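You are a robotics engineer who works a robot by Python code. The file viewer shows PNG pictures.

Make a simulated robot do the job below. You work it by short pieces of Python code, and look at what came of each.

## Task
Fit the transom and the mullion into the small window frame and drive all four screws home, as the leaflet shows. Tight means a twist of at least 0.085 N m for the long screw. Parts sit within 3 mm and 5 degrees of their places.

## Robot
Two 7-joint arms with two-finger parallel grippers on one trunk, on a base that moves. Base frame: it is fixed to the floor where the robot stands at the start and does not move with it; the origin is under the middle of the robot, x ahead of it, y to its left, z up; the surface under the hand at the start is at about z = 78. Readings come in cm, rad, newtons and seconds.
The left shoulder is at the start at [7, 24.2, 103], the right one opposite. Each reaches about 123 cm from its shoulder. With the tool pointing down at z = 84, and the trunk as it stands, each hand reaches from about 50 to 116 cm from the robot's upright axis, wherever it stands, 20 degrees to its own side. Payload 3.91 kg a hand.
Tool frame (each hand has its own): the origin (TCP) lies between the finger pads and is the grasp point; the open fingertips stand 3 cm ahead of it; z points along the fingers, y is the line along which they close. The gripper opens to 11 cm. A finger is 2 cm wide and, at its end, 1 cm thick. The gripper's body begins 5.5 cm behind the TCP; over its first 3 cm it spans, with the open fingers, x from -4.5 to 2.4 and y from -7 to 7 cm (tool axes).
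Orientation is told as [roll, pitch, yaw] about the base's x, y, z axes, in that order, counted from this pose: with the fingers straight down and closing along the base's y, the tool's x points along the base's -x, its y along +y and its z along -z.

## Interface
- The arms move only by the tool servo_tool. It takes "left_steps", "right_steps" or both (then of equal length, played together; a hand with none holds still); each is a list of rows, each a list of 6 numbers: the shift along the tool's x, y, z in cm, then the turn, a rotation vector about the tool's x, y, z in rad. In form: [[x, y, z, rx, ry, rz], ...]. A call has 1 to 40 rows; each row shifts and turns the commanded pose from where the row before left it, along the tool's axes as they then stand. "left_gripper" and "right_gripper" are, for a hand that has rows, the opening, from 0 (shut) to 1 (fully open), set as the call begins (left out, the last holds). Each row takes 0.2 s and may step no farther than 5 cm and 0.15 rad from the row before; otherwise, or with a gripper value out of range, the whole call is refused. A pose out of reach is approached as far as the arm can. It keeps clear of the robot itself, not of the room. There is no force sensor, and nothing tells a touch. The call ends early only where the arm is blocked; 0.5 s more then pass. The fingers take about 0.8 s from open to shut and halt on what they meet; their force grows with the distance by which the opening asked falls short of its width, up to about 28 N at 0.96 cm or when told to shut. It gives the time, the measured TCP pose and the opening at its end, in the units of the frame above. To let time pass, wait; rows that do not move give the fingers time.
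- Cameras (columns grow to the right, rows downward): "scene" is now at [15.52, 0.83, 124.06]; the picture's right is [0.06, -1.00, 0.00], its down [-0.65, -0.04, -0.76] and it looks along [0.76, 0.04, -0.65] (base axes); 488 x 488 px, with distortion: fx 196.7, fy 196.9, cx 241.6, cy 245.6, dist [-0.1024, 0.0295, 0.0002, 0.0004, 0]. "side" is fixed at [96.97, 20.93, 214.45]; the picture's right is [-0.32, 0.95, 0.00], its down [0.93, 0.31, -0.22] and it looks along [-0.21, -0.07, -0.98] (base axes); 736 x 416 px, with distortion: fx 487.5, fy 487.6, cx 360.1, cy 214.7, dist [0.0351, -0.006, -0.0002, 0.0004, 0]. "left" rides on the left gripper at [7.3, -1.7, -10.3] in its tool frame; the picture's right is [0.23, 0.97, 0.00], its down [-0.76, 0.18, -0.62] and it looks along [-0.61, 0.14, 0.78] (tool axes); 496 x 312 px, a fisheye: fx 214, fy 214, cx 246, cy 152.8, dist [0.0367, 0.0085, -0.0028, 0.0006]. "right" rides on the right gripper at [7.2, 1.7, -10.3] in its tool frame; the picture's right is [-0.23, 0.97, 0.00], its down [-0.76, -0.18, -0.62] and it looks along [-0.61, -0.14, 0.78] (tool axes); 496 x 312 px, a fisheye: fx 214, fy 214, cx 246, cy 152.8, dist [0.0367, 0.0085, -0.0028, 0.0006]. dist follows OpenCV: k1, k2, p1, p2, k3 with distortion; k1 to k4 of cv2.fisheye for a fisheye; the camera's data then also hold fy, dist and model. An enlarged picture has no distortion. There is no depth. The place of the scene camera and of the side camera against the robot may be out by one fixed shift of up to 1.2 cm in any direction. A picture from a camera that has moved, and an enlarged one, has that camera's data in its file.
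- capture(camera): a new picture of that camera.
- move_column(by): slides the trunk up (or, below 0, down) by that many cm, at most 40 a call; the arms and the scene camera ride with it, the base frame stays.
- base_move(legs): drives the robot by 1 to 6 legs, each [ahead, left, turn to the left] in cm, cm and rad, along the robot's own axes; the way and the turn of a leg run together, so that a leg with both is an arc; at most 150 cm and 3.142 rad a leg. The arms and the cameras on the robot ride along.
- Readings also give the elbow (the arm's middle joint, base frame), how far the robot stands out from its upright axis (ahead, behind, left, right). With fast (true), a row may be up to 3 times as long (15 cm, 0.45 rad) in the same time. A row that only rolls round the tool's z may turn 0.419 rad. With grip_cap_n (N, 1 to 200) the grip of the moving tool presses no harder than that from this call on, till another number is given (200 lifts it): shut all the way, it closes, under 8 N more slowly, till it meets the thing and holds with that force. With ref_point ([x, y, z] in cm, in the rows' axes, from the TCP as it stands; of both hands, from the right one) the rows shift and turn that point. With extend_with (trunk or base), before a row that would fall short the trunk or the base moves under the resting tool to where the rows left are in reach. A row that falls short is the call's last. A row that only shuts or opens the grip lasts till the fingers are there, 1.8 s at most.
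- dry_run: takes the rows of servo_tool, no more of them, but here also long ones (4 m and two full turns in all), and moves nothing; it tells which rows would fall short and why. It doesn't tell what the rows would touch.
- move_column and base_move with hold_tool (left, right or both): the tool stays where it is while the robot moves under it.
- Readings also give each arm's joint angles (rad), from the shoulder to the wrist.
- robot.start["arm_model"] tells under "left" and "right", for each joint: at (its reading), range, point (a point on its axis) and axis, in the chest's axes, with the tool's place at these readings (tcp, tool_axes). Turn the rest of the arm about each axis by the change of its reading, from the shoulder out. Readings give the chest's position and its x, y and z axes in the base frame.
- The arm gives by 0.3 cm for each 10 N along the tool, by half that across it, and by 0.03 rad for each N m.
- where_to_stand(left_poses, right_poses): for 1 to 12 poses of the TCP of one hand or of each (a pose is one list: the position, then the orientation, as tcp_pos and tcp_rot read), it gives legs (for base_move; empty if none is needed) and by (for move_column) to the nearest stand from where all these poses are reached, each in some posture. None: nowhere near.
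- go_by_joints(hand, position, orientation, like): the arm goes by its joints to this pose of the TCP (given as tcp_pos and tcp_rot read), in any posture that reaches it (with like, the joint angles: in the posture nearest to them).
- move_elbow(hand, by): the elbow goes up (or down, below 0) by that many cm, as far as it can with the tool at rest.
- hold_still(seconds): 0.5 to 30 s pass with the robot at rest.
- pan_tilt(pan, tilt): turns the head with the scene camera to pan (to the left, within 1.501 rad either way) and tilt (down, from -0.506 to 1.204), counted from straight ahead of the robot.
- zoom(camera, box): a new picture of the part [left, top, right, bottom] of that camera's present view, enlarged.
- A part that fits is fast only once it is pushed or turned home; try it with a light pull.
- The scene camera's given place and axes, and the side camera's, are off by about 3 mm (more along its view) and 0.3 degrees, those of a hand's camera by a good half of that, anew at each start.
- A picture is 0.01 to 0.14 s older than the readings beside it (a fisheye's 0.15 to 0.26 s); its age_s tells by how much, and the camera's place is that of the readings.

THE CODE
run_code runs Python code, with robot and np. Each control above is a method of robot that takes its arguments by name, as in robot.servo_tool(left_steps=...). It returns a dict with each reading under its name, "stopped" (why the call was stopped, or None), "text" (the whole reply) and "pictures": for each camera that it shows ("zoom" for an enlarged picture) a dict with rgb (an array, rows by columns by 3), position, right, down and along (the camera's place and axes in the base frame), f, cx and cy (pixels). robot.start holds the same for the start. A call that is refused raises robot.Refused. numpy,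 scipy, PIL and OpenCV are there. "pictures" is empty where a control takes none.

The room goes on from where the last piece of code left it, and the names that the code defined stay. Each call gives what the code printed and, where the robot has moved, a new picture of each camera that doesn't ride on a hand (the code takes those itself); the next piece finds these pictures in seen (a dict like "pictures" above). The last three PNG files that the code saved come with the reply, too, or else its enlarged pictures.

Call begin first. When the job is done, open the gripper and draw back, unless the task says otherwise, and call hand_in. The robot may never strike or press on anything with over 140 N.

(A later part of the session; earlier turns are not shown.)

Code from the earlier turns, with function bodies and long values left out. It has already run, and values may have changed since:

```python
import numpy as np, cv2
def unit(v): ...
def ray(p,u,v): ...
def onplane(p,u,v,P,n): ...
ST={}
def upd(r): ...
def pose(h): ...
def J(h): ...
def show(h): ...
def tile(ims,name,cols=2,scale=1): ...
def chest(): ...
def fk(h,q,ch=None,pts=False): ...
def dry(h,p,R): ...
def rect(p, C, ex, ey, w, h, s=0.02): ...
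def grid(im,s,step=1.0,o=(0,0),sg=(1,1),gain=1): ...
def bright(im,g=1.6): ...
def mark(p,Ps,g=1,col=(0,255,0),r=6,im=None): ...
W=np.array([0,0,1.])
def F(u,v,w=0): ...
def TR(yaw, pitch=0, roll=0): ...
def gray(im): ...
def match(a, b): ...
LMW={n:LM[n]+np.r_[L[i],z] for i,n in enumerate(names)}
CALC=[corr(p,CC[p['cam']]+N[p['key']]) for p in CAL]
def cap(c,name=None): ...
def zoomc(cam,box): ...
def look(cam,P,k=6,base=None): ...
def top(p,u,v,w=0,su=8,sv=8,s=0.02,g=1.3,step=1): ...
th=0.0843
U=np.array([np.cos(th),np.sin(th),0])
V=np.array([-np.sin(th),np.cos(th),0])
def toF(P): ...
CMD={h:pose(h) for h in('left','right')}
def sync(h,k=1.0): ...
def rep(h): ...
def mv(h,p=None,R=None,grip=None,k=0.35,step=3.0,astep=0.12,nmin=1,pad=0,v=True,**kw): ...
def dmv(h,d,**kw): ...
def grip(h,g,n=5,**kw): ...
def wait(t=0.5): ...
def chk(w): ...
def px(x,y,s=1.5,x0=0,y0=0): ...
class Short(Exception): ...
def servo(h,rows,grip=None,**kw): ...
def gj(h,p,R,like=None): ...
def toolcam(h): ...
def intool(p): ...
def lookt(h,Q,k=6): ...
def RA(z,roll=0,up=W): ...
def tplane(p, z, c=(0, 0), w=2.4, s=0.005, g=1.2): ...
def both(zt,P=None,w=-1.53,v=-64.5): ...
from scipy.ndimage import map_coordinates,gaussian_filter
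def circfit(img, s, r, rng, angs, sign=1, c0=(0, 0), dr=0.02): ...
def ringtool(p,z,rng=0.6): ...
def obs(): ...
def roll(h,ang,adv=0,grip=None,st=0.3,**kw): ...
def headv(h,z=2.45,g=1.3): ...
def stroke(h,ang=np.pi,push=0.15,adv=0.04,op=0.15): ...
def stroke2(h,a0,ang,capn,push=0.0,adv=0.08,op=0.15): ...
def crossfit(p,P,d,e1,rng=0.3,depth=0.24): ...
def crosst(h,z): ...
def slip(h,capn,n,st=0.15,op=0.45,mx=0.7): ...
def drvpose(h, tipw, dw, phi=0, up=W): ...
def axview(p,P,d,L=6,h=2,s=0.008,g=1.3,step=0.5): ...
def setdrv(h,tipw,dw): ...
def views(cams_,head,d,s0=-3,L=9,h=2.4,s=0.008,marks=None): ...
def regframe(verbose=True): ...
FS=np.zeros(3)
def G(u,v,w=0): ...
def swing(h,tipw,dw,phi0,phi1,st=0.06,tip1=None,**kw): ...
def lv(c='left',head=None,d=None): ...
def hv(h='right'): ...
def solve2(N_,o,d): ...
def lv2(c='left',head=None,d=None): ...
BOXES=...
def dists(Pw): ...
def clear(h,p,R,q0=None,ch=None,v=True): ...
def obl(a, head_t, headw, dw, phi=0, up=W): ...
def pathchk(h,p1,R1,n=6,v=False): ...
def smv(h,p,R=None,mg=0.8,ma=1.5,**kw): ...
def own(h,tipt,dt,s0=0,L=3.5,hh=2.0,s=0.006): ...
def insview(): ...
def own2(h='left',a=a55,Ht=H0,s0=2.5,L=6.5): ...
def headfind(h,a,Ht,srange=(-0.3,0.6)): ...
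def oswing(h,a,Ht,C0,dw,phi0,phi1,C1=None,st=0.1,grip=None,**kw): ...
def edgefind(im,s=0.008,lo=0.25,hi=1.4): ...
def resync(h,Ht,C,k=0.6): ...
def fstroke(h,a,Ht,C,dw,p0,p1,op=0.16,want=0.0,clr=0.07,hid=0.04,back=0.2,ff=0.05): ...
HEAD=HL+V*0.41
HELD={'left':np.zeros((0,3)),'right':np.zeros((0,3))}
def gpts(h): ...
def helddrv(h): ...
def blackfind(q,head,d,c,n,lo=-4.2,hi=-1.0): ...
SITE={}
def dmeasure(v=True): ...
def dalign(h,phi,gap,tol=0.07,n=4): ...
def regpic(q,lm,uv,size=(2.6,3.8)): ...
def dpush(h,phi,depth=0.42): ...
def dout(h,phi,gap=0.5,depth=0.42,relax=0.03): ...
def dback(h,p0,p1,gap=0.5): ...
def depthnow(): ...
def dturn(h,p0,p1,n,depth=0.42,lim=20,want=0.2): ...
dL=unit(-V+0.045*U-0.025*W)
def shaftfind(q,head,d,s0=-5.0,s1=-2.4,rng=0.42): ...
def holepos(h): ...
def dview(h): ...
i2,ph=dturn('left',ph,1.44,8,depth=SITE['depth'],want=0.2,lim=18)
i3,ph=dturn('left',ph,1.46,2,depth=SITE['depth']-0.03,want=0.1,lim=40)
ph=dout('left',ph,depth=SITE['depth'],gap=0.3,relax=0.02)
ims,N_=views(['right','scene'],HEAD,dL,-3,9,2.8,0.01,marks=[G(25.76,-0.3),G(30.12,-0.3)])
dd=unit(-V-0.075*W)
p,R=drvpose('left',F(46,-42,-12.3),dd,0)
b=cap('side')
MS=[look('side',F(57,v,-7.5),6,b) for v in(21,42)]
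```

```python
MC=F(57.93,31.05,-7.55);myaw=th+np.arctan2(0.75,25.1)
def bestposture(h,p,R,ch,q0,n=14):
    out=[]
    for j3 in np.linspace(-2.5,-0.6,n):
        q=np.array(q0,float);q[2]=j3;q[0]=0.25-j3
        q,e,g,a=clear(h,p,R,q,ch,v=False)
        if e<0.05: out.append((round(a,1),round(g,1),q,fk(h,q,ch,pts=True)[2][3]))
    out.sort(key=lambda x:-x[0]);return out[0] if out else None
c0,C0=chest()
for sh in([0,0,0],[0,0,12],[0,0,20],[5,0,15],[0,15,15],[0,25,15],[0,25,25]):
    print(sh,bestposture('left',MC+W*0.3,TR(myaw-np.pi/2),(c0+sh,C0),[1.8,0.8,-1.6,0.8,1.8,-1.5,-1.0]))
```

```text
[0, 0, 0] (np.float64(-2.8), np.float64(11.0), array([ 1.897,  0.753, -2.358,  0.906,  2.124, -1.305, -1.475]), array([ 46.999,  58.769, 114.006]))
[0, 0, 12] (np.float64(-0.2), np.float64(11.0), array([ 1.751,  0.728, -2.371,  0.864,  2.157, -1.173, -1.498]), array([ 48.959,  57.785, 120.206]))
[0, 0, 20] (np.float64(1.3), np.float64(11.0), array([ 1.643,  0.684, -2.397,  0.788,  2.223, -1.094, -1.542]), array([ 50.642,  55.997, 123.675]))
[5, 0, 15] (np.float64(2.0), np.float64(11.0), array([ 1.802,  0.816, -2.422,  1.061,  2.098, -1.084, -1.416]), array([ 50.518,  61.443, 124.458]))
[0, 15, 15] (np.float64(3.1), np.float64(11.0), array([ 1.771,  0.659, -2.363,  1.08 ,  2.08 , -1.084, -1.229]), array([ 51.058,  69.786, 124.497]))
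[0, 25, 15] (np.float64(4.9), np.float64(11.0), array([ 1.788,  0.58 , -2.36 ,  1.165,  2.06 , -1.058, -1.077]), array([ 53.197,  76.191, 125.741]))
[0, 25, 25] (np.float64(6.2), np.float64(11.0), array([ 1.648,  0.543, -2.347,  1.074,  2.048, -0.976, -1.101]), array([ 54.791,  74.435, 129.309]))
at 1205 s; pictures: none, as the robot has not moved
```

```python
r=upd(robot.move_column(by=22));print(r['stopped'])
r=upd(robot.base_move(legs=[[0,25,0]]));print(r['text']);sync('left');sync('right')
def regcheck(c,names_):
    b=cap(c)
    for n in names_:
        P=LMW[n];u,v,_=toF(P);r0=[p for p in CALC if p['cam']=='side' and p['lm']==n][0]
        T=rect(r0,P,U,V,2.6,3.2,0.025).astype(np.float32);q=look(c,G(u,v),6,b)
        d,m=match(T,rect(q,G(u,v),U,V,8,8,0.025).astype(np.float32));print(c,n,d*0.025,round(m,2))
regframe();regcheck('scene',['fb','fr','lb','rb','bl'])
```

```text
None
clock: 1210.5
left_tcp_pos: [88.6, 28.49, 128.41]
left_tcp_rot: [-0.003, -0.012, -1.517]
left_grip_width: 5.49
left_joint angles: [1.979, 0.391, -1.77, 1.34, 1.948, -1.606, -0.595]
left_elbow: [54.71, 66.47, 144.52]
right_tcp_pos: [68.38, -18.05, 128.85]
right_tcp_rot: [-0.007, 0.0, -0.519]
right_grip_width: 0.0
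right_joint angles: [2.196, 1.155, -1.873, 1.883, -1.264, 1.758, -1.908]
right_elbow: [28.05, -47.23, 138.35]
trunk travel left (down, up): [-69.2, 24.8]
robot x, y, heading: [-0.3, 25.22, -0.002]
stands out: [94.5, 27.0, 50.4, 81.5]
chest position: [1.14, 25.05, 124.59]
chest axes: [[1.0, -0.0006, -0.0098], [0.0006, 1.0, 0.0019], [0.0098, -0.0019, 1.0]]
head pan, tilt: [0.0, 0.75]
frame shift [ 0.096 -0.094  0.   ] 11 0.048873146015931346
scene fb [ 0.036 -0.018] 0.99
scene fr [ 0.02  -0.035] 1.0
scene lb [ 0.015 -0.011] 0.98
scene rb [ 0.042 -0.049] 0.98
scene bl [ 0.061 -0.056] 0.98
at 1210 s; pictures: scene, side, 2748_zoom.png, 2749_zoom.png, 2750_zoom.png
```

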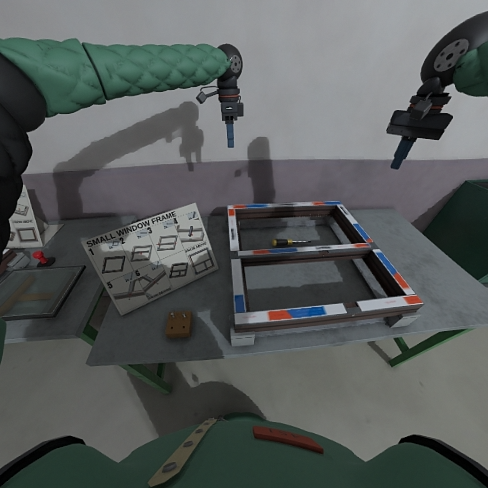

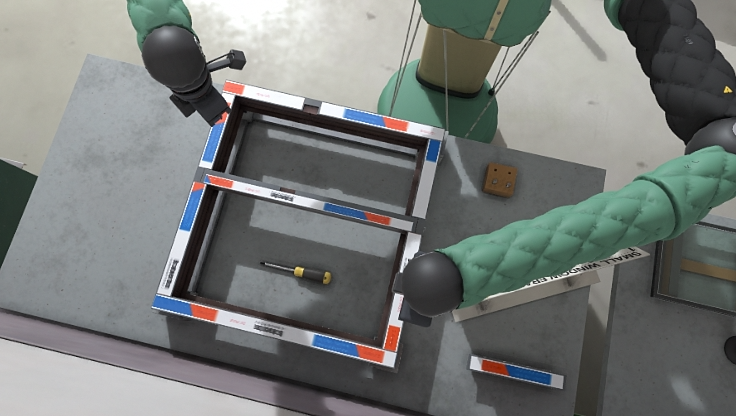

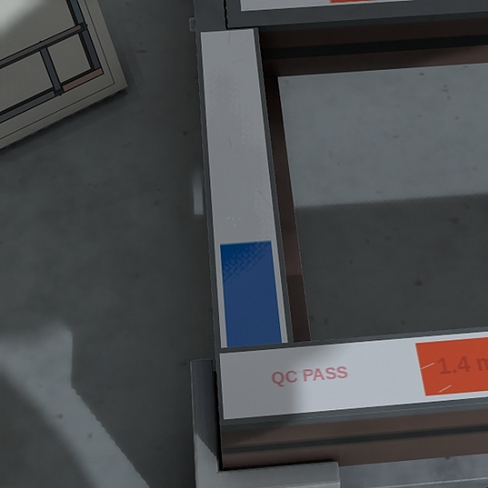

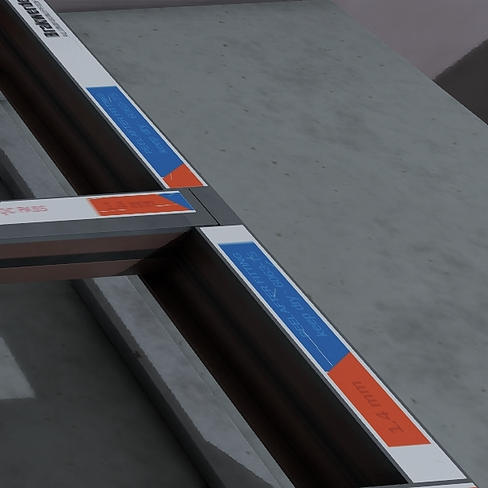

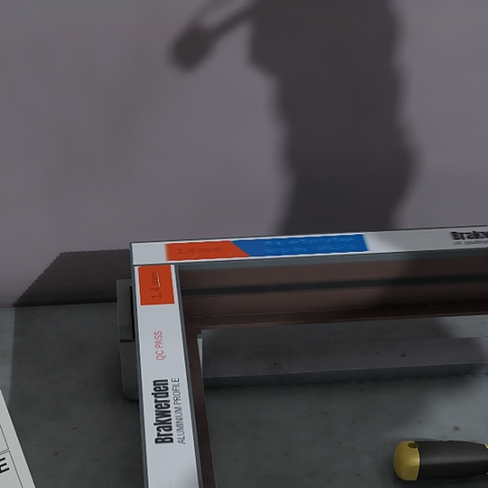

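```python
smv('left',F(54,20,26),TR(th-0.5),grip=0.62)
smv('left',F(54,31,12),TR(th));wait();show('left')
b=cap('left');ML=[look('left',F(56,v,-9),5,b) for v in(20,42)]
mdir=unit(V-0.03*U);mside=unit(U+0.03*V)
ims=[grid(rect(q,MC-mside*1.97+mdir*s_-W*2.6,-mdir,-W,7,7,0.016),0.016,1,(s_,-2.6),(-1,-1),1.8) for q,s_ in zip(ML[::-1],(11,-11))]
tile(ims+[bright(q) for q in ML],'a.png',2)
```

```text
path: ik 0.00 hand 18.6 arm 27.0
left F [54.184 20.088 25.74 ] meas-cmd(F) [ 0.184  0.088 -0.26 ] [-1.669  3.196 -3.297] w 6.78 J [ 1.948  0.644 -1.963  1.367  1.897 -1.477  0.23 ] t 1213.5
path: ik 0.00 hand 10.4 arm 16.9
left F [54.12  30.963 11.94 ] meas-cmd(F) [ 0.12  -0.037 -0.06 ] [ 0.   2.  -0.3] w 6.78 J [ 1.841  0.768 -2.051  1.389  1.815 -1.321  0.632] t 1215.8
left [ 91.81  62.39 102.98] [0.    0.002 0.084] w 6.78 J [ 1.841  0.768 -2.051  1.389  1.815 -1.321  0.632] elb [ 47.07  84.47 134.21]
at 1216 s; pictures: scene, side, a.png
```

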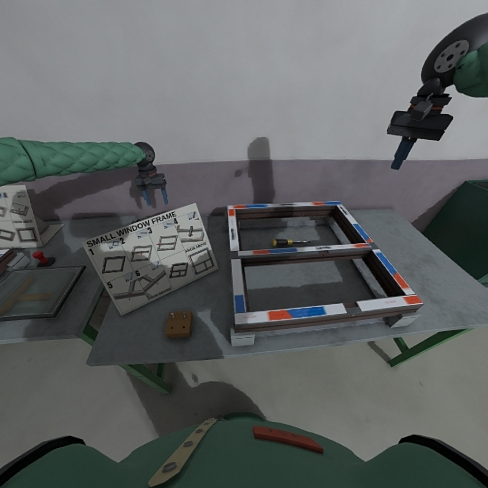

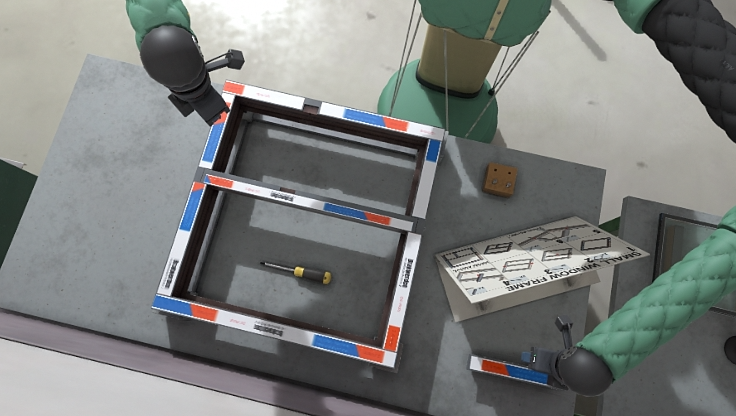

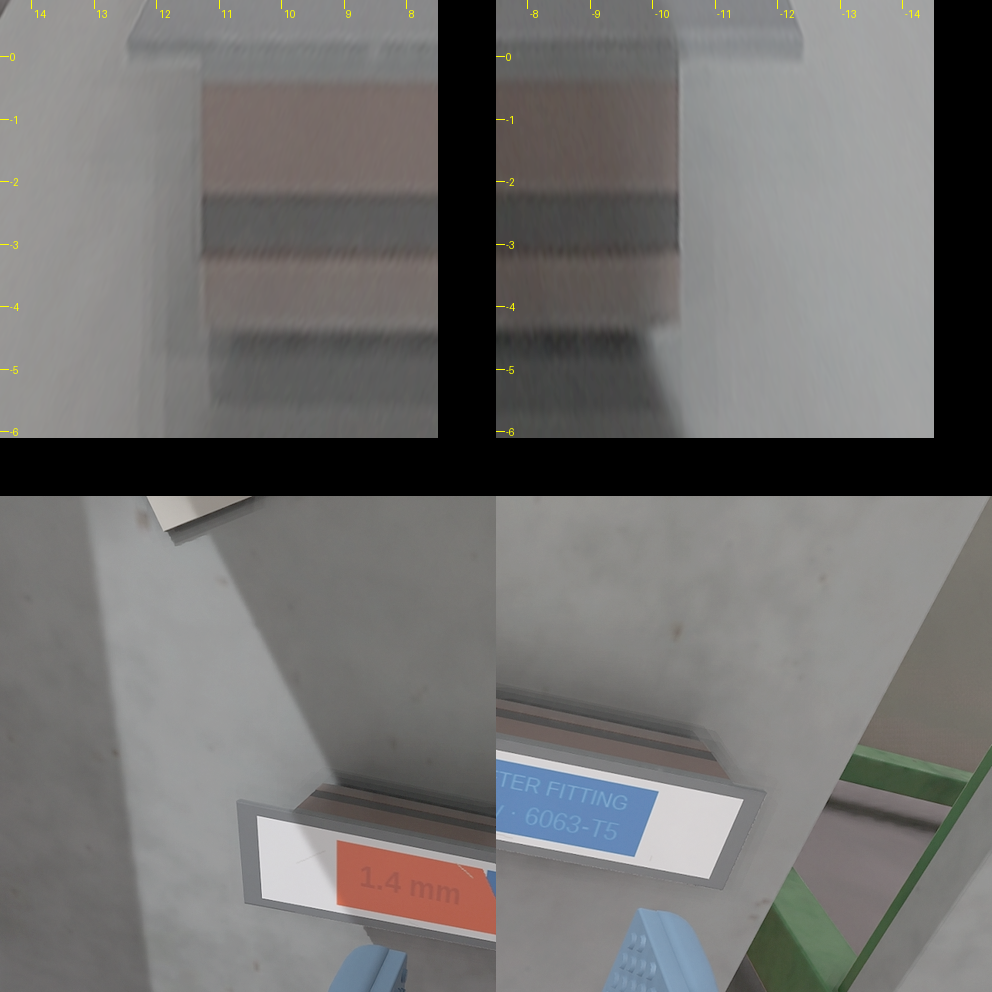

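```python
RM=TR(myaw+np.pi/2)
smv('left',MC+W*16,RM)
r=upd(robot.move_elbow(hand='left',by=10));show('left');sync('left',0.5)
smv('left',MC+W*6,RM,ma=3);clear('left',*pose('left'))
smv('left',MC+W*0.1,RM,ma=3,step=1.5,k=0);clear('left',*pose('left'));wait()
tile([cap('left')],'a.png',1)
```

```text
path: ik 0.00 hand 10.4 arm 15.7
left F [57.921 30.942  8.36 ] meas-cmd(F) [-0.009 -0.108 -0.09 ] [4.934 2.158 4.037] w 6.78 J [ 1.841  0.672 -2.178  1.251  1.92  -1.232  2.147] t 1219.6
left [95.66 62.79 99.44] [ 0.002 -0.003  1.686] w 6.78 J [ 1.993  0.548 -2.525  1.25   2.211 -1.065  2.044] elb [ 51.31  75.58 141.58]
path: ik 0.00 hand 12.4 arm 10.4
left F [57.943 30.961 -1.44 ] meas-cmd(F) [ 0.013 -0.089  0.11 ] [-2.819 -6.087  0.041] w 6.78 J [ 1.777  0.62  -2.297  1.211  1.979 -1.072  2.115] t 1222.1
q [ 1.756  0.606 -2.29   1.178  1.989 -1.075  2.096] e0.00 hand leaf 13.9 arm leaf 9.4
path: ik 0.00 hand 10.8 arm 5.6
left F [58.055 31.092 -7.41 ] meas-cmd(F) [0.125 0.042 0.04 ] [-0.88  -4.028  0.034] w 6.78 J [ 1.634  0.635 -2.152  1.159  1.855 -1.087  2.128] t 1223.5
q [ 1.613  0.62  -2.147  1.121  1.867 -1.09   2.105] e0.00 hand table 10.9 arm leaf 4.6
at 1224 s; pictures: scene, side, a.png
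```

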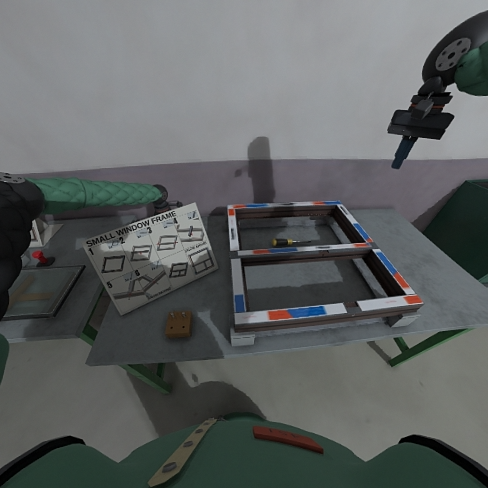

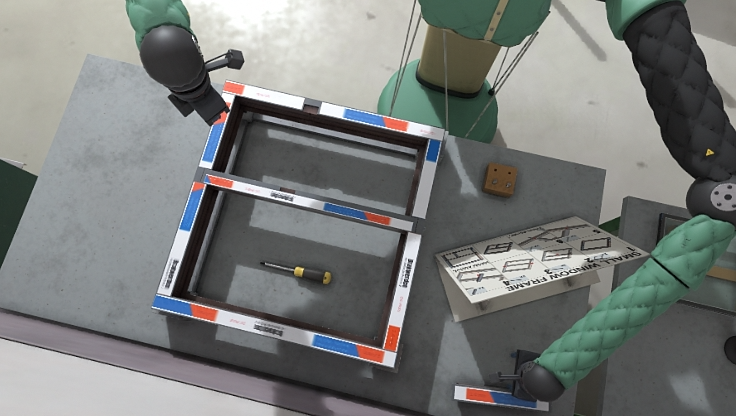

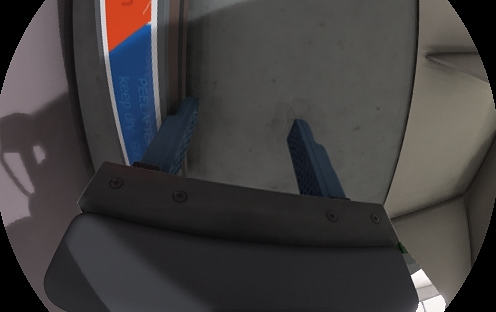

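```python
q0=zoomc('side',[430,340,590,416])
dmv('left',(-0.5,0,0));dmv('left',(0,0,12),step=1.5,k=0.3);wait()
b=cap('side');MS=[look('side',F(65,v,-7.5),6,b) for v in(18,40)]
b=cap('left');ML=[look('left',F(65,v,-7.5),4,b) for v in(18,38)]
tile([top(MS[0],65,18,-7.55,9,9),top(MS[1],65,40,-7.55,9,9),top(ML[0],65,18,-7.55,9,9),top(ML[1],65,40,-7.55,9,9)],'a.png',4);tile([q0,b],'b.png',2)
```

```text
left F [57.47  31.061 -7.3  ] meas-cmd(F) [0.04  0.011 0.15 ] [-2.879 -4.088  0.038] w 6.78 J [ 1.637  0.644 -2.154  1.18   1.848 -1.084  2.14 ] t 1224.6
left F [57.554 30.983  4.76 ] meas-cmd(F) [ 0.124 -0.067  0.21 ] [-2.819 -6.087  0.041] w 6.78 J [ 1.778  0.688 -2.133  1.255  1.869 -1.21   2.157] t 1226.5
at 1227 s; pictures: scene, side, a.png, b.png
```

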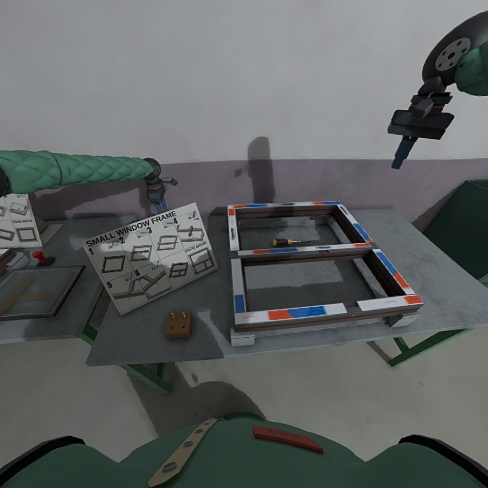

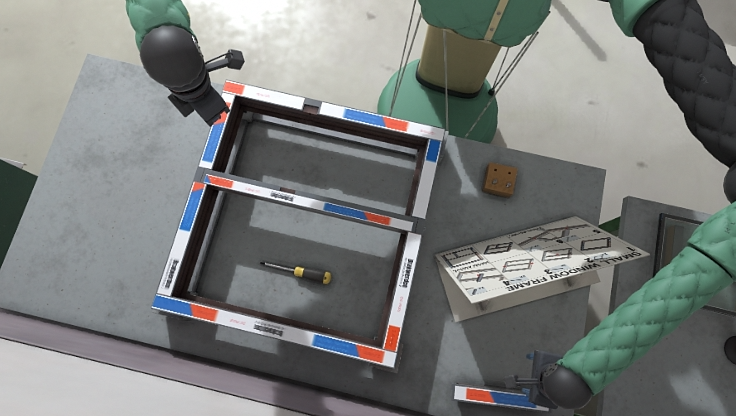

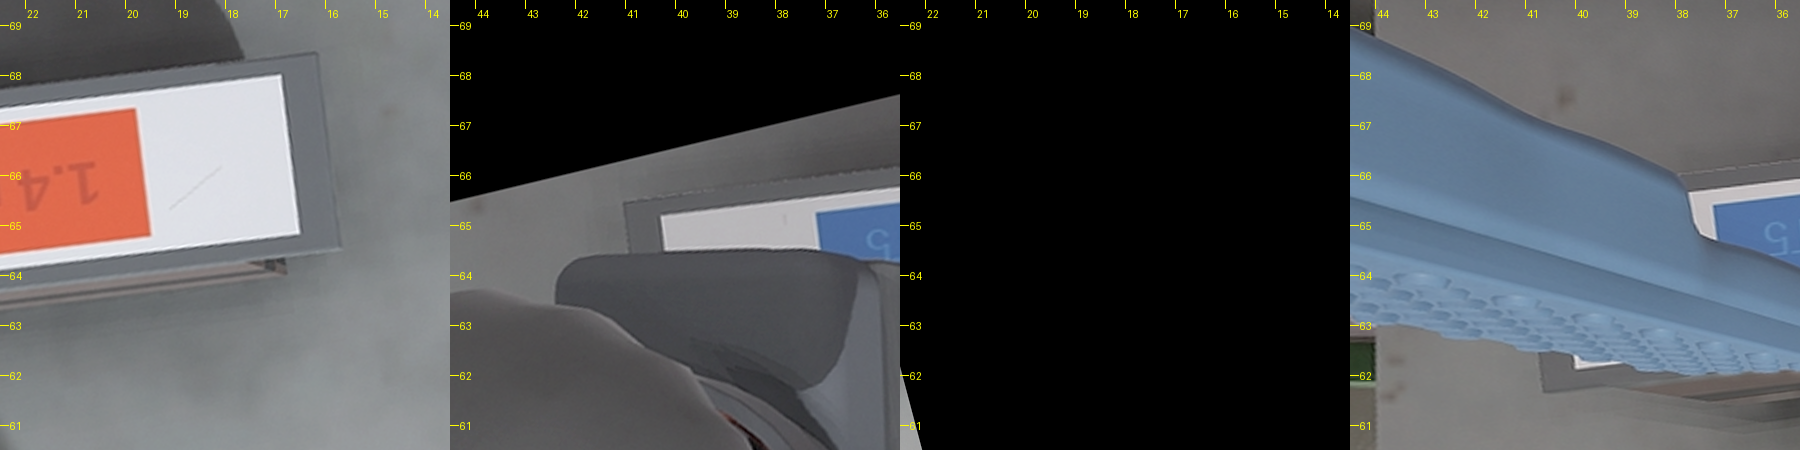

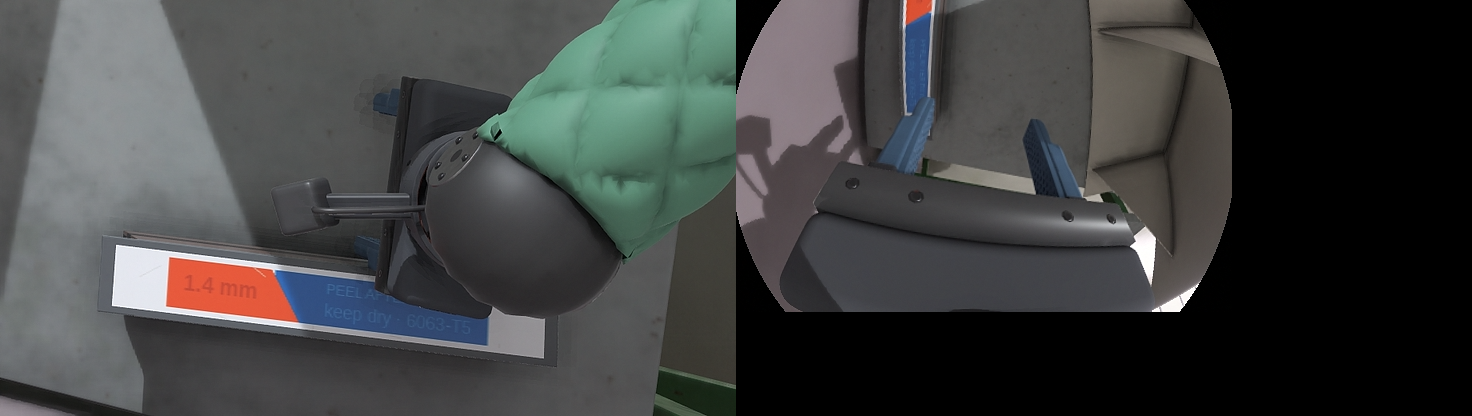

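```python
MC=F(65.0,28.37,-7.55);myaw=th+0.12;RM=TR(myaw+np.pi/2)
Sx=cap('scene');Dx=cap('side')
# the wall's paint line: a horizontal line seen by both cameras
def plane_of(p,a,b):
    o,d1=ray(p,*a);_,d2=ray(p,*b);n=unit(np.cross(d1,d2));return o,n
g=gray(Sx['rgb']);col=lambda x:150+np.abs(np.diff(gaussian_filter(g[150:175,x-3:x+4].mean(1),0.7))).argmax()+0.5
o,n=plane_of(Sx,(200,col(200)),(330,col(330)))
g2=gray(Dx['rgb'])
for x in(60,200):
    y0=int(343+x*0.225);y=y0-12+np.diff(gaussian_filter(g2[y0-12:y0+25,x],0.7)).argmax()+0.5;print(x,y,toF(onplane(Dx,x,y,o,n)))
c0,C0=chest()
for sh in([0,0,0],[4,0,0],[7,0,0],[4,0,-6]):
    print(sh,bestposture('left',MC+W*0.5,RM,(c0+sh,C0),[1.8,0.8,-1.6,0.8,1.8,-1.2,2.1]))
```

```text
60 352.5 [ 75.284 -68.937  19.176]
200 387.5 [ 75.364 -39.181  19.12 ]
[0, 0, 0] (np.float64(5.4), np.float64(11.3), array([ 1.609,  0.411, -2.321,  0.8  ,  2.159, -1.095,  2.005]), array([ 58.029,  68.073, 123.991]))
[4, 0, 0] (np.float64(8.2), np.float64(11.3), array([ 1.681,  0.478, -2.374,  1.001,  2.127, -1.022,  2.098]), array([ 60.502,  71.567, 127.344]))
[7, 0, 0] (np.float64(9.9), np.float64(11.3), array([ 1.727,  0.519, -2.409,  1.126,  2.099, -0.976,  2.159]), array([ 62.344,  73.629, 129.387]))
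[4, 0, -6] (np.float64(7.1), np.float64(11.3), array([ 1.764,  0.498, -2.382,  1.054,  2.135, -1.067,  2.112]), array([ 59.654,  72.544, 125.317]))
at 1227 s; pictures: none, as the robot has not moved
```

```python
BOXES['wall']=([75.3,-200,-90],[90,200,200])
smv('left',MC+W*9,RM,ma=2)
r=upd(robot.move_elbow(hand='left',by=6));show('left');sync('left',0.5)
smv('left',MC+W*4.2,RM,ma=2,step=1.5);clear('left',*pose('left'));wait()
q=cap('left');mdir=unit(V-0.12*U);mside=unit(U+0.12*V)
tile([mark(q,[MC+mdir*s_+mside*t_ for s_ in(-6,0,6) for t_ in(-1.97,1.97)],1.3,r=4)],'a.png',1,2)
```

```text
path: ik 0.00 hand 3.1 arm 4.8
left F [65.161 28.374  1.5  ] meas-cmd(F) [0.161 0.004 0.05 ] [-1.113  0.873  0.903] w 6.78 J [ 1.667  0.518 -2.093  0.934  1.936 -1.237  2.11 ] t 1228.1
left [103.08  60.82  92.5 ] [0.001 0.001 1.774] w 6.78 J [ 1.806  0.398 -2.525  0.927  2.344 -1.079  1.995] elb [ 56.71  68.46 133.37]
path: ik 0.00 hand 2.9 arm 4.7
left F [64.888 28.587 -3.46 ] meas-cmd(F) [-0.112  0.217 -0.11 ] [-1.112  0.874 -1.097] w 6.78 J [ 1.723  0.422 -2.424  0.904  2.236 -1.073  2.025] t 1230.7
q [ 1.695  0.412 -2.417  0.862  2.244 -1.085  2.001] e0.00 hand wall 3.2 arm wall 4.9
at 1231 s; pictures: scene, side, a.png
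```

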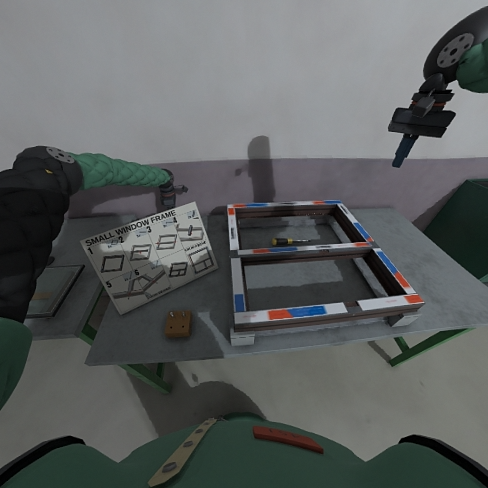

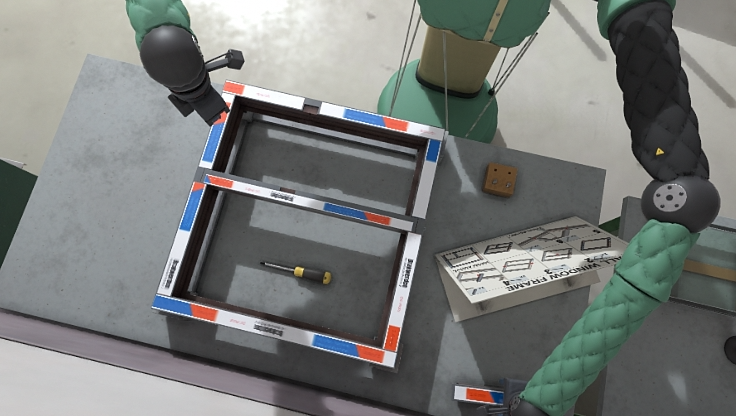

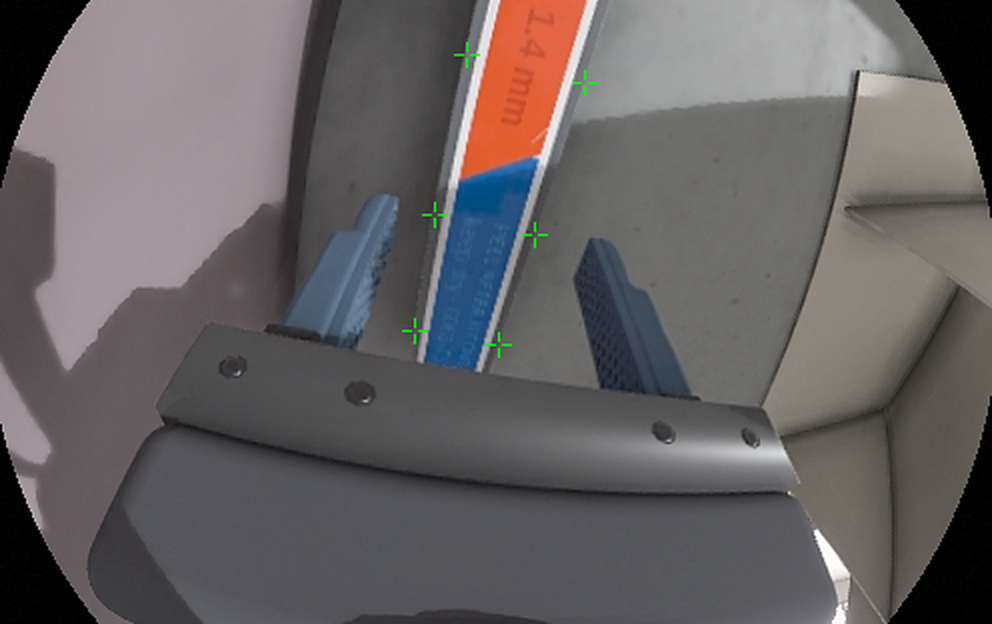

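```python
smv('left',MC+W*0.1+mdir*0.2,RM,ma=2,step=1.5,k=0);clear('left',*pose('left'));wait()
grip('left',0,8);rep('left');MG=pose('left')
dmv('left',(0,0,3),step=1);wait();q1=cap('left')
smv('left',F(61,26,8),RM,step=2);smv('left',F(56,18,24),RM,step=2)
tile([q1,cap('left')],'a.png',2)
```

```text
path: ik 0.00 hand 3.1 arm 4.8
left F [65.071 28.502 -7.49 ] meas-cmd(F) [ 0.095 -0.067 -0.04 ] [-1.113  0.873  0.903] w 6.78 J [ 1.597  0.452 -2.229  0.85   2.053 -1.108  2.053] t 1232.2
q [ 1.568  0.431 -2.22   0.789  2.066 -1.123  2.02 ] e0.00 hand wall 3.0 arm leaf 4.6
left width 3.97
left F [64.888 28.347 -7.47 ] meas-cmd(F) [-0.089 -0.222 -0.02 ] [-1.112  0.874 -1.097] w 3.97 J [ 1.595  0.454 -2.229  0.85   2.053 -1.108  2.051] t 1234.8
left F [64.999 28.478 -4.44 ] meas-cmd(F) [ 0.023 -0.091  0.01 ] [-1.231  1.867 -1.097] w 3.97 J [ 1.614  0.48  -2.168  0.88   1.995 -1.155  2.077] t 1235.9
path: ik 0.00 hand 3.7 arm 5.5
left F [61.034 25.852  7.81 ] meas-cmd(F) [ 0.034 -0.148 -0.19 ] [-1.233  1.865  0.903] w 3.97 J [ 1.791  0.571 -2.15   1.14   1.946 -1.239  2.229] t 1238.3
path: ik 0.00 hand 7.9 arm 9.6
left F [55.896 17.776 24.14 ] meas-cmd(F) [-0.104 -0.224  0.14 ] [ 0.755  2.105 -1.095] w 3.97 J [ 1.993  0.559 -2.112  1.309  1.998 -1.379  2.388] t 1240.8
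at 1241 s; pictures: scene, side, a.png
```

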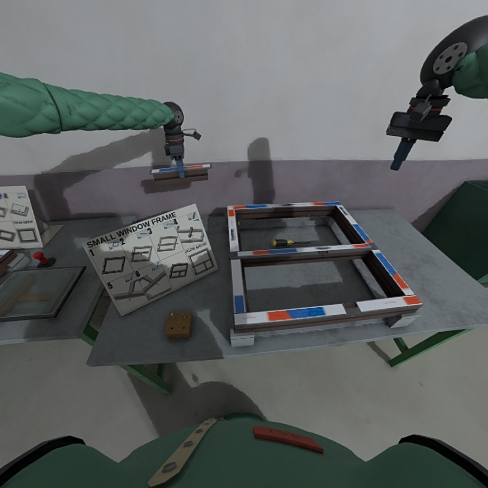

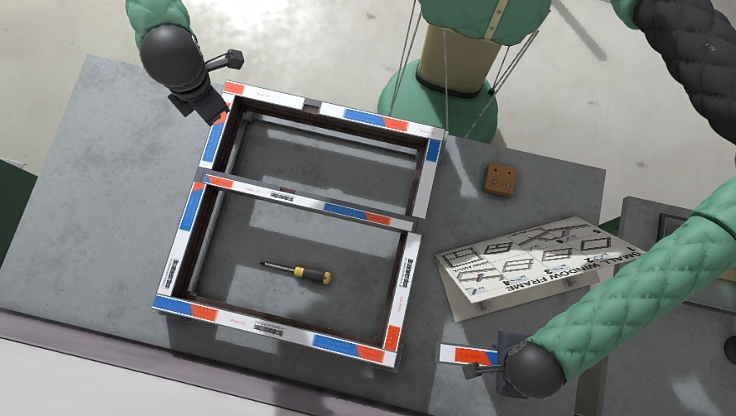

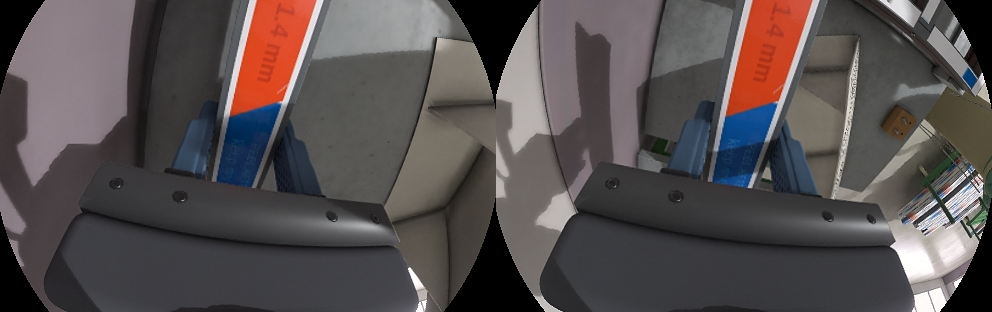

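```python
smv('left',F(36,-8,24),TR(th),step=2.5,astep=0.08)
r=upd(robot.base_move(legs=[[-10,-25,0]]));print(r['stopped'],ST['robot x, y, heading'])
r=upd(robot.move_column(by=-13));print(r['stopped']);sync('left');sync('right');rep('left');rep('right')
regframe()
b=cap('side');ims=[top(look('side',F(u,-37),6,b),u,-37,0,7,7) for u in(2,27)]
tile(ims,'a.png',2)
```

```text
path: ik 0.00 hand 15.0 arm 17.2
left F [35.948 -8.196 23.9  ] meas-cmd(F) [-0.052 -0.196 -0.1  ] [-3.004  2.996  2.704] w 3.97 J [ 1.96   0.398 -1.89   1.691  1.908 -1.372  1.29 ] t 1245.6
None [-9.71, 0.38, 0.003]
None
left F [ 23.956 -32.061  10.93 ] meas-cmd(F) [-0. -0.  0.] [-0.  0.  0.] w 3.97 J [ 1.957  0.396 -1.892  1.688  1.906 -1.368  1.29 ] t 1250.4
right F [ 11.862 -71.262  24.98 ] meas-cmd(F) [0. 0. 0.] [-0. -0.  0.] w 0.0 J [ 2.199  1.157 -1.885  1.887 -1.265  1.747 -1.908] t 1250.4
frame shift [ 0.096 -0.096  0.   ] 9 0.04307969414451181
at 1250 s; pictures: scene, side, a.png
```

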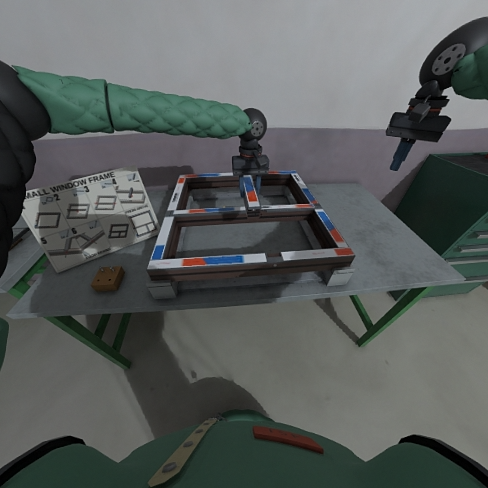

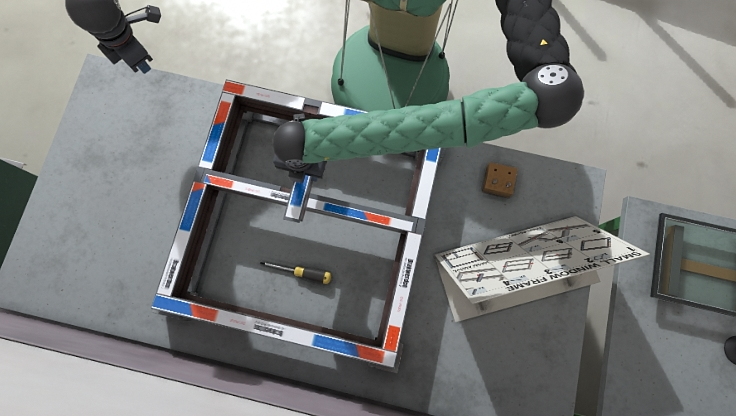

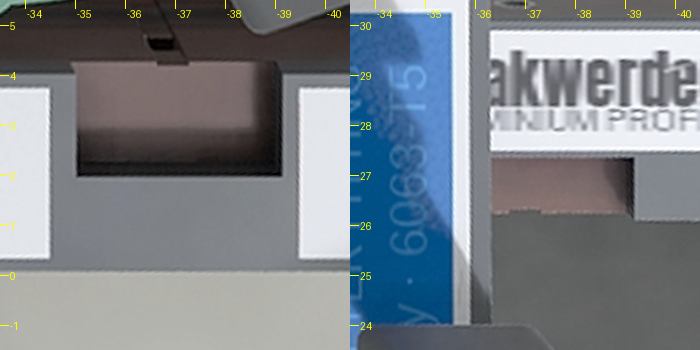

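```python
import inspect
print(toF(pose('left')[0]), toF(pose('right')[0]), FS)
print(BOXES)
```

```text
[ 23.956 -32.061  10.93 ] [ 11.862 -71.262  24.98 ] [ 0.096 -0.096  0.   ]
{'table': ([-4.1, -110, -20], [73, 47, -12.8]), 'front': ([0, -62, -6], [4, 0, 0]), 'back': ([59.9, -62, -6], [63.9, 0, 0]), 'left': ([0, -4, -6], [63.9, 0, 0]), 'right': ([0, -62, -6], [63.9, -58, 0]), 'transom': ([26, -60, -5.3], [30, -2, 0]), 'block': ([3, 15, -13], [11, 23, -7.3]), 'wall': ([75.3, -200, -90], [90, 200, 200])}
at 1250 s; pictures: none, as the robot has not moved
```

```python
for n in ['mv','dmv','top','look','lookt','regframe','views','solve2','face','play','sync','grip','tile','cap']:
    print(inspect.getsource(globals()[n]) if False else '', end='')
ps=cap('side'); pc=cap('scene'); pl=cap('left')
from PIL import Image
Image.fromarray(ps['rgb']).resize((1472,832)).save('a_side.png')
Image.fromarray(pc['rgb']).resize((976,976)).save('a_scene.png')
Image.fromarray(pl['rgb']).resize((992,624)).save('a_left.png')
print(regframe())
```

```text
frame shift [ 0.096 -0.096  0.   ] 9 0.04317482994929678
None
at 1250 s; pictures: a_side.png, a_scene.png, a_left.png
```

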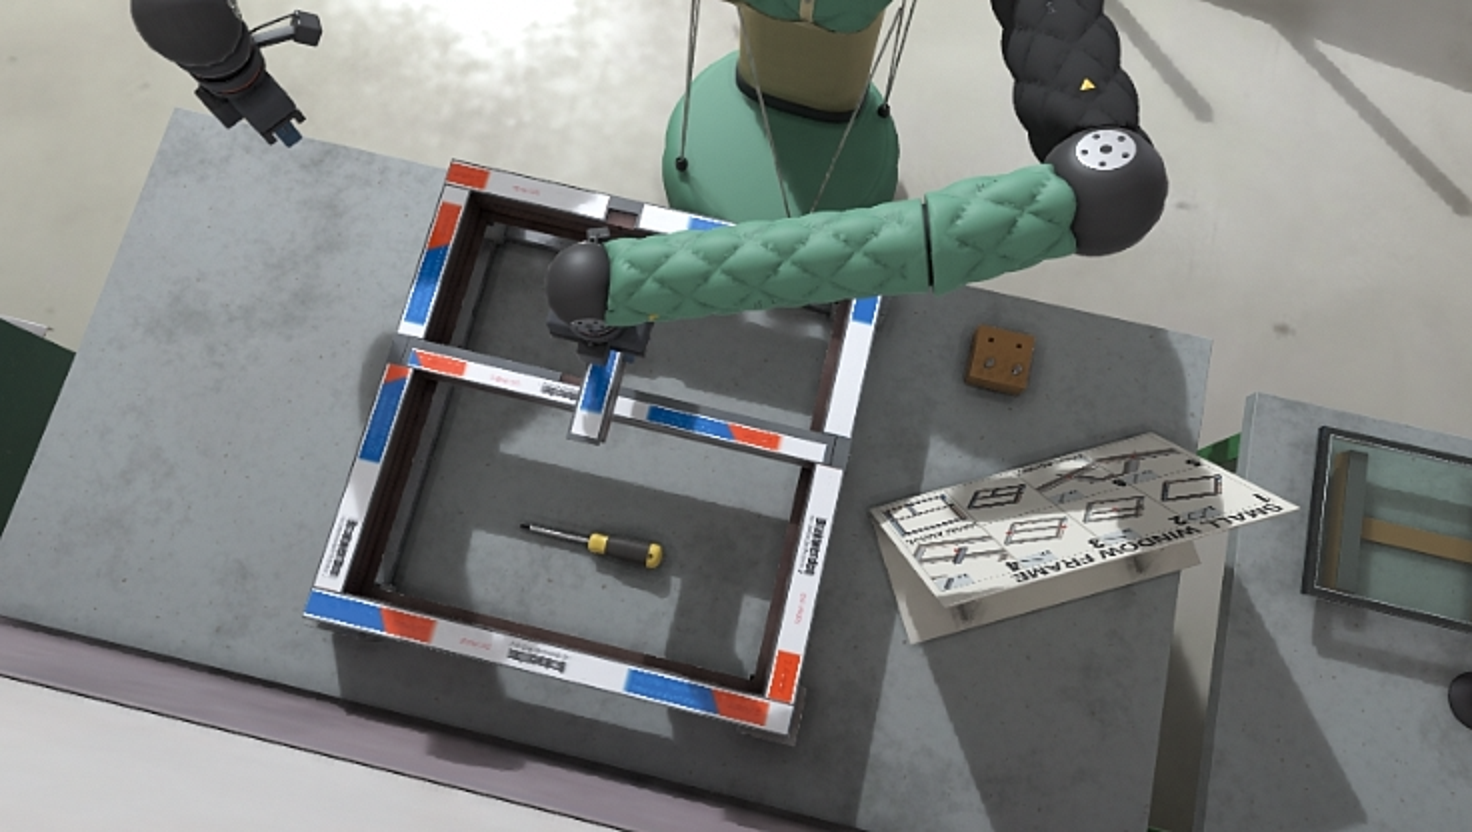

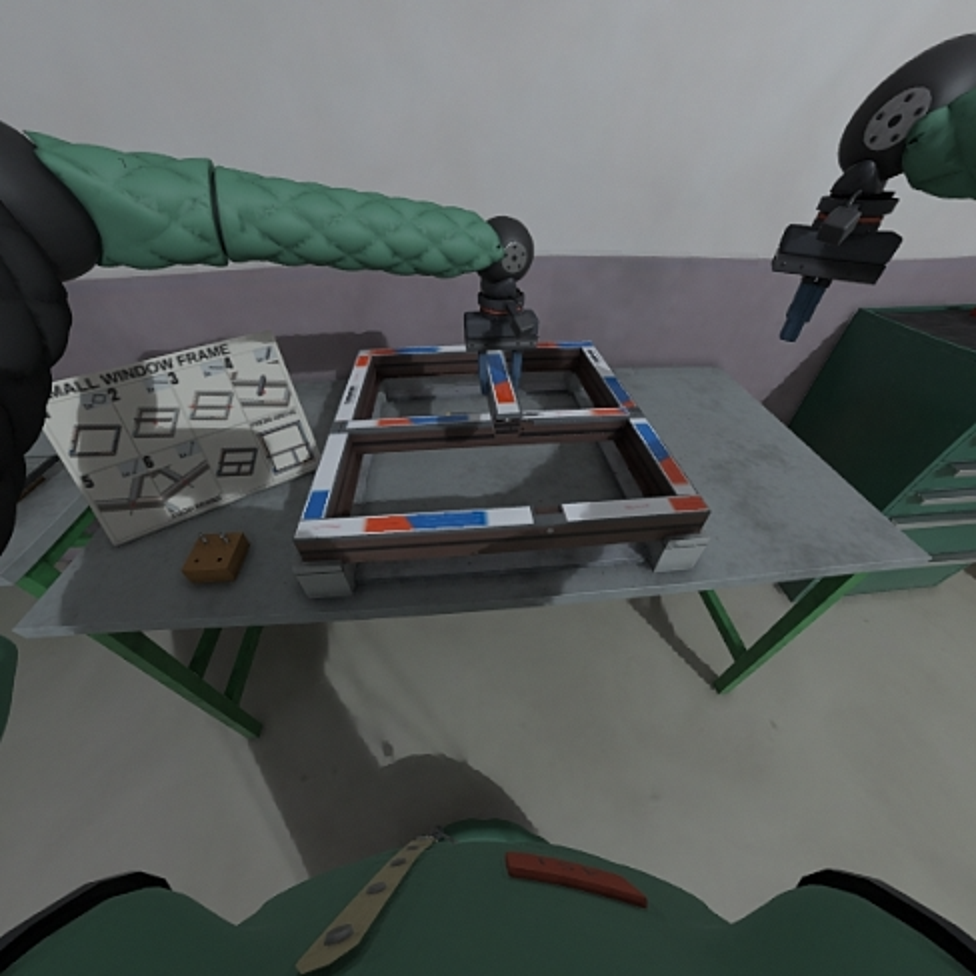

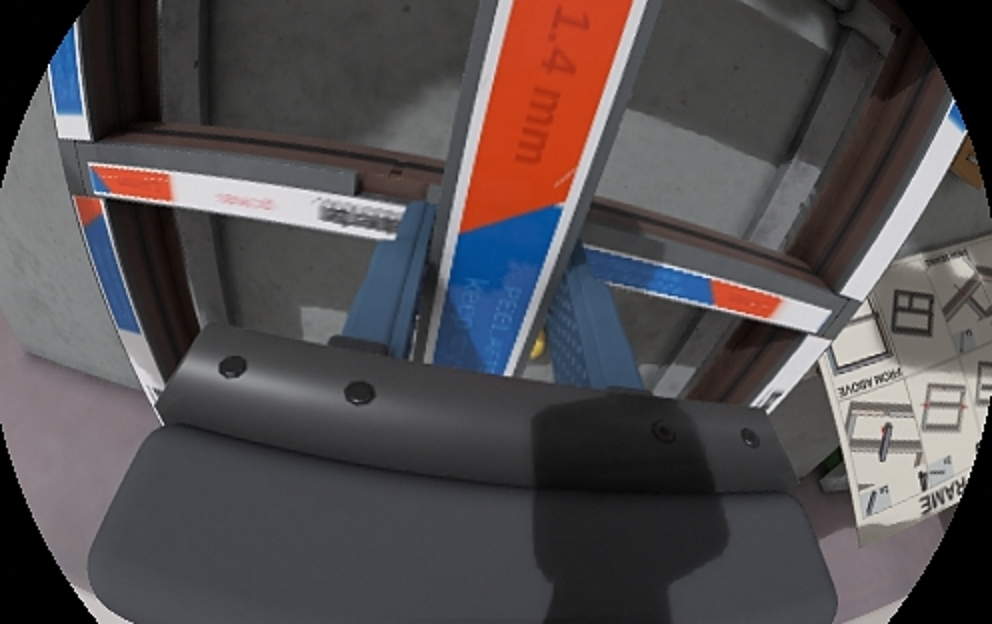

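```python
sync('left'); sync('right')
mv('left',F(14.75,-37.09,10.9),TR(th),step=1.5)
mv('left',F(14.75,-37.09,6.9),TR(th),step=1.0,pad=2)
rep('left')
def endviews(w,cams=('side','scene')):
    ims=[]
    for c in cams:
        for u in (2.0,27.3):
            p=look(c,F(u,-37.1,w),6)
            ims.append(top(p,u,-37.1,w,su=8,sv=8,s=0.02))
    return ims
ims=endviews(6.8)
tile(ims,'b.png',2)
```

```text
left F [ 14.686 -37.249  10.96 ] meas-cmd(F) [-0.064 -0.159  0.06 ] [-3.006  2.994  3.704] w 3.97 J [ 1.981  0.337 -1.859  1.829  1.911 -1.337  1.484] t 1252.9
left F [ 14.87  -37.215   7.03 ] meas-cmd(F) [ 0.12  -0.125  0.13 ] [-3.006  2.994  3.704] w 3.97 J [ 1.943  0.333 -1.89   1.84   1.864 -1.297  1.499] t 1254.7
left F [ 14.87  -37.215   7.03 ] meas-cmd(F) [ 0.078 -0.081  0.084] [-1.954  1.946  2.408] w 3.97 J [ 1.943  0.333 -1.89   1.84   1.864 -1.297  1.499] t 1254.7
at 1255 s; pictures: scene, side, b.png
```

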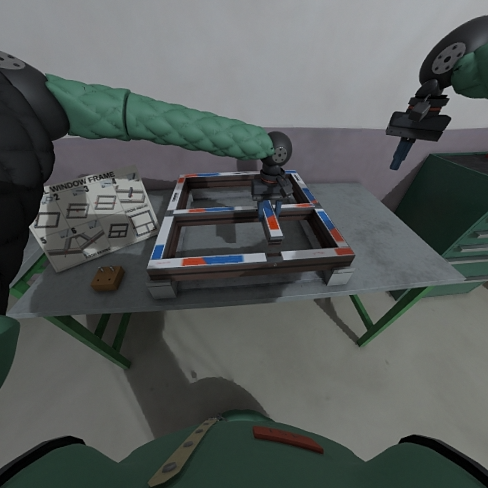

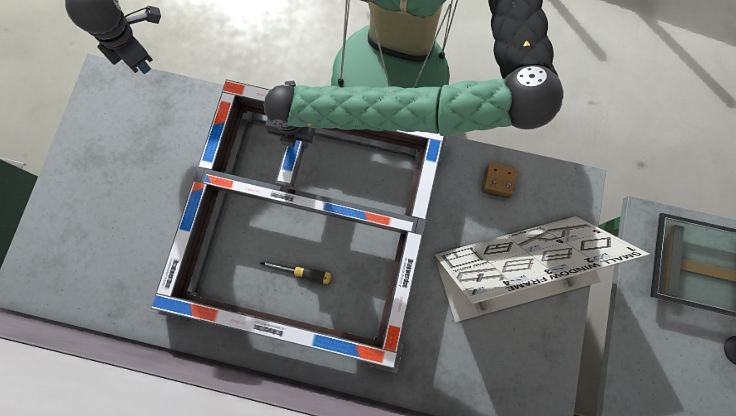

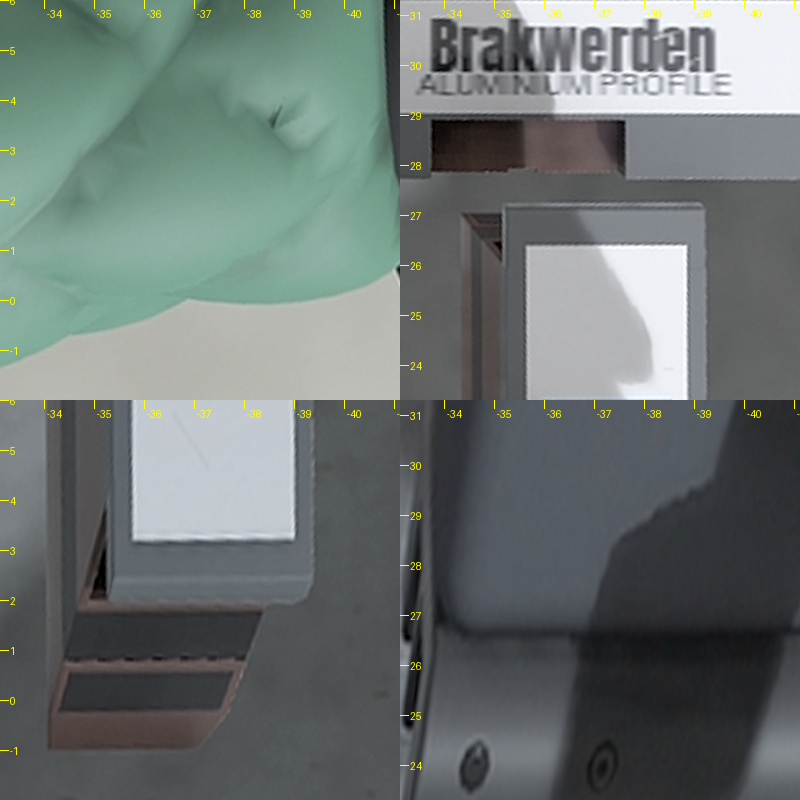

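```python
zt=F(2,-37,1)-F(1,-50,10); zt/=np.linalg.norm(zt)
print(zt)
for name,Rr in [('a',TR(th+np.pi/2,0,0)),('b',TR(th+np.pi/2,-0.6,0)),('c',TR(th+np.pi/2,0.6,0)),('d',TR(th+np.pi/2,0,0.6))]:
    print(name, np.round(Rr[:,2],2), np.round(Rr[:,0],2))
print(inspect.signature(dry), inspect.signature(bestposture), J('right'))
```

```text
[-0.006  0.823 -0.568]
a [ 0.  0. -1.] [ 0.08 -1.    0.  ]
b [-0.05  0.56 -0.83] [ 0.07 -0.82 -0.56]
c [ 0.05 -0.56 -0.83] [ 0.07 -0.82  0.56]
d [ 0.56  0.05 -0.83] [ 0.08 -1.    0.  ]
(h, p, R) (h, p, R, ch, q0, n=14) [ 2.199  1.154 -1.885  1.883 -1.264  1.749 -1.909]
at 1255 s; pictures: none, as the robot has not moved
```

```python
Ro=TR(th+np.pi/2-0.3,-0.8,0)
po=F(0.0,-48,9)
print(dry('right',po,Ro))
print(clear('right',po,Ro))
print(toF(np.array(ST['right']['elbow']) if 'elbow' in ST.get('right',{}) else pose('right')[0]))
```

```text
right hand would fall short: row 1 (row 1: joint 7 at its end (1 is at the shoulder); short by 7.8 cm and 0.506 rad; another posture of the arm reaches the last pose; with extend_with the robot looks for a place from which the rows are in reach)
q [ 2.416  1.07  -2.536  2.483 -1.71   0.38  -2.972] e7.23 hand front 9.4 arm front 16.4
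(array([ 2.416,  1.07 , -2.536,  2.483, -1.71 ,  0.38 , -2.972]), np.float64(7.2278819176236375), np.float64(9.35073264507013), np.float64(16.432020418817714))
[ 11.929 -71.308  24.91 ]
at 1255 s; pictures: scene, side
```

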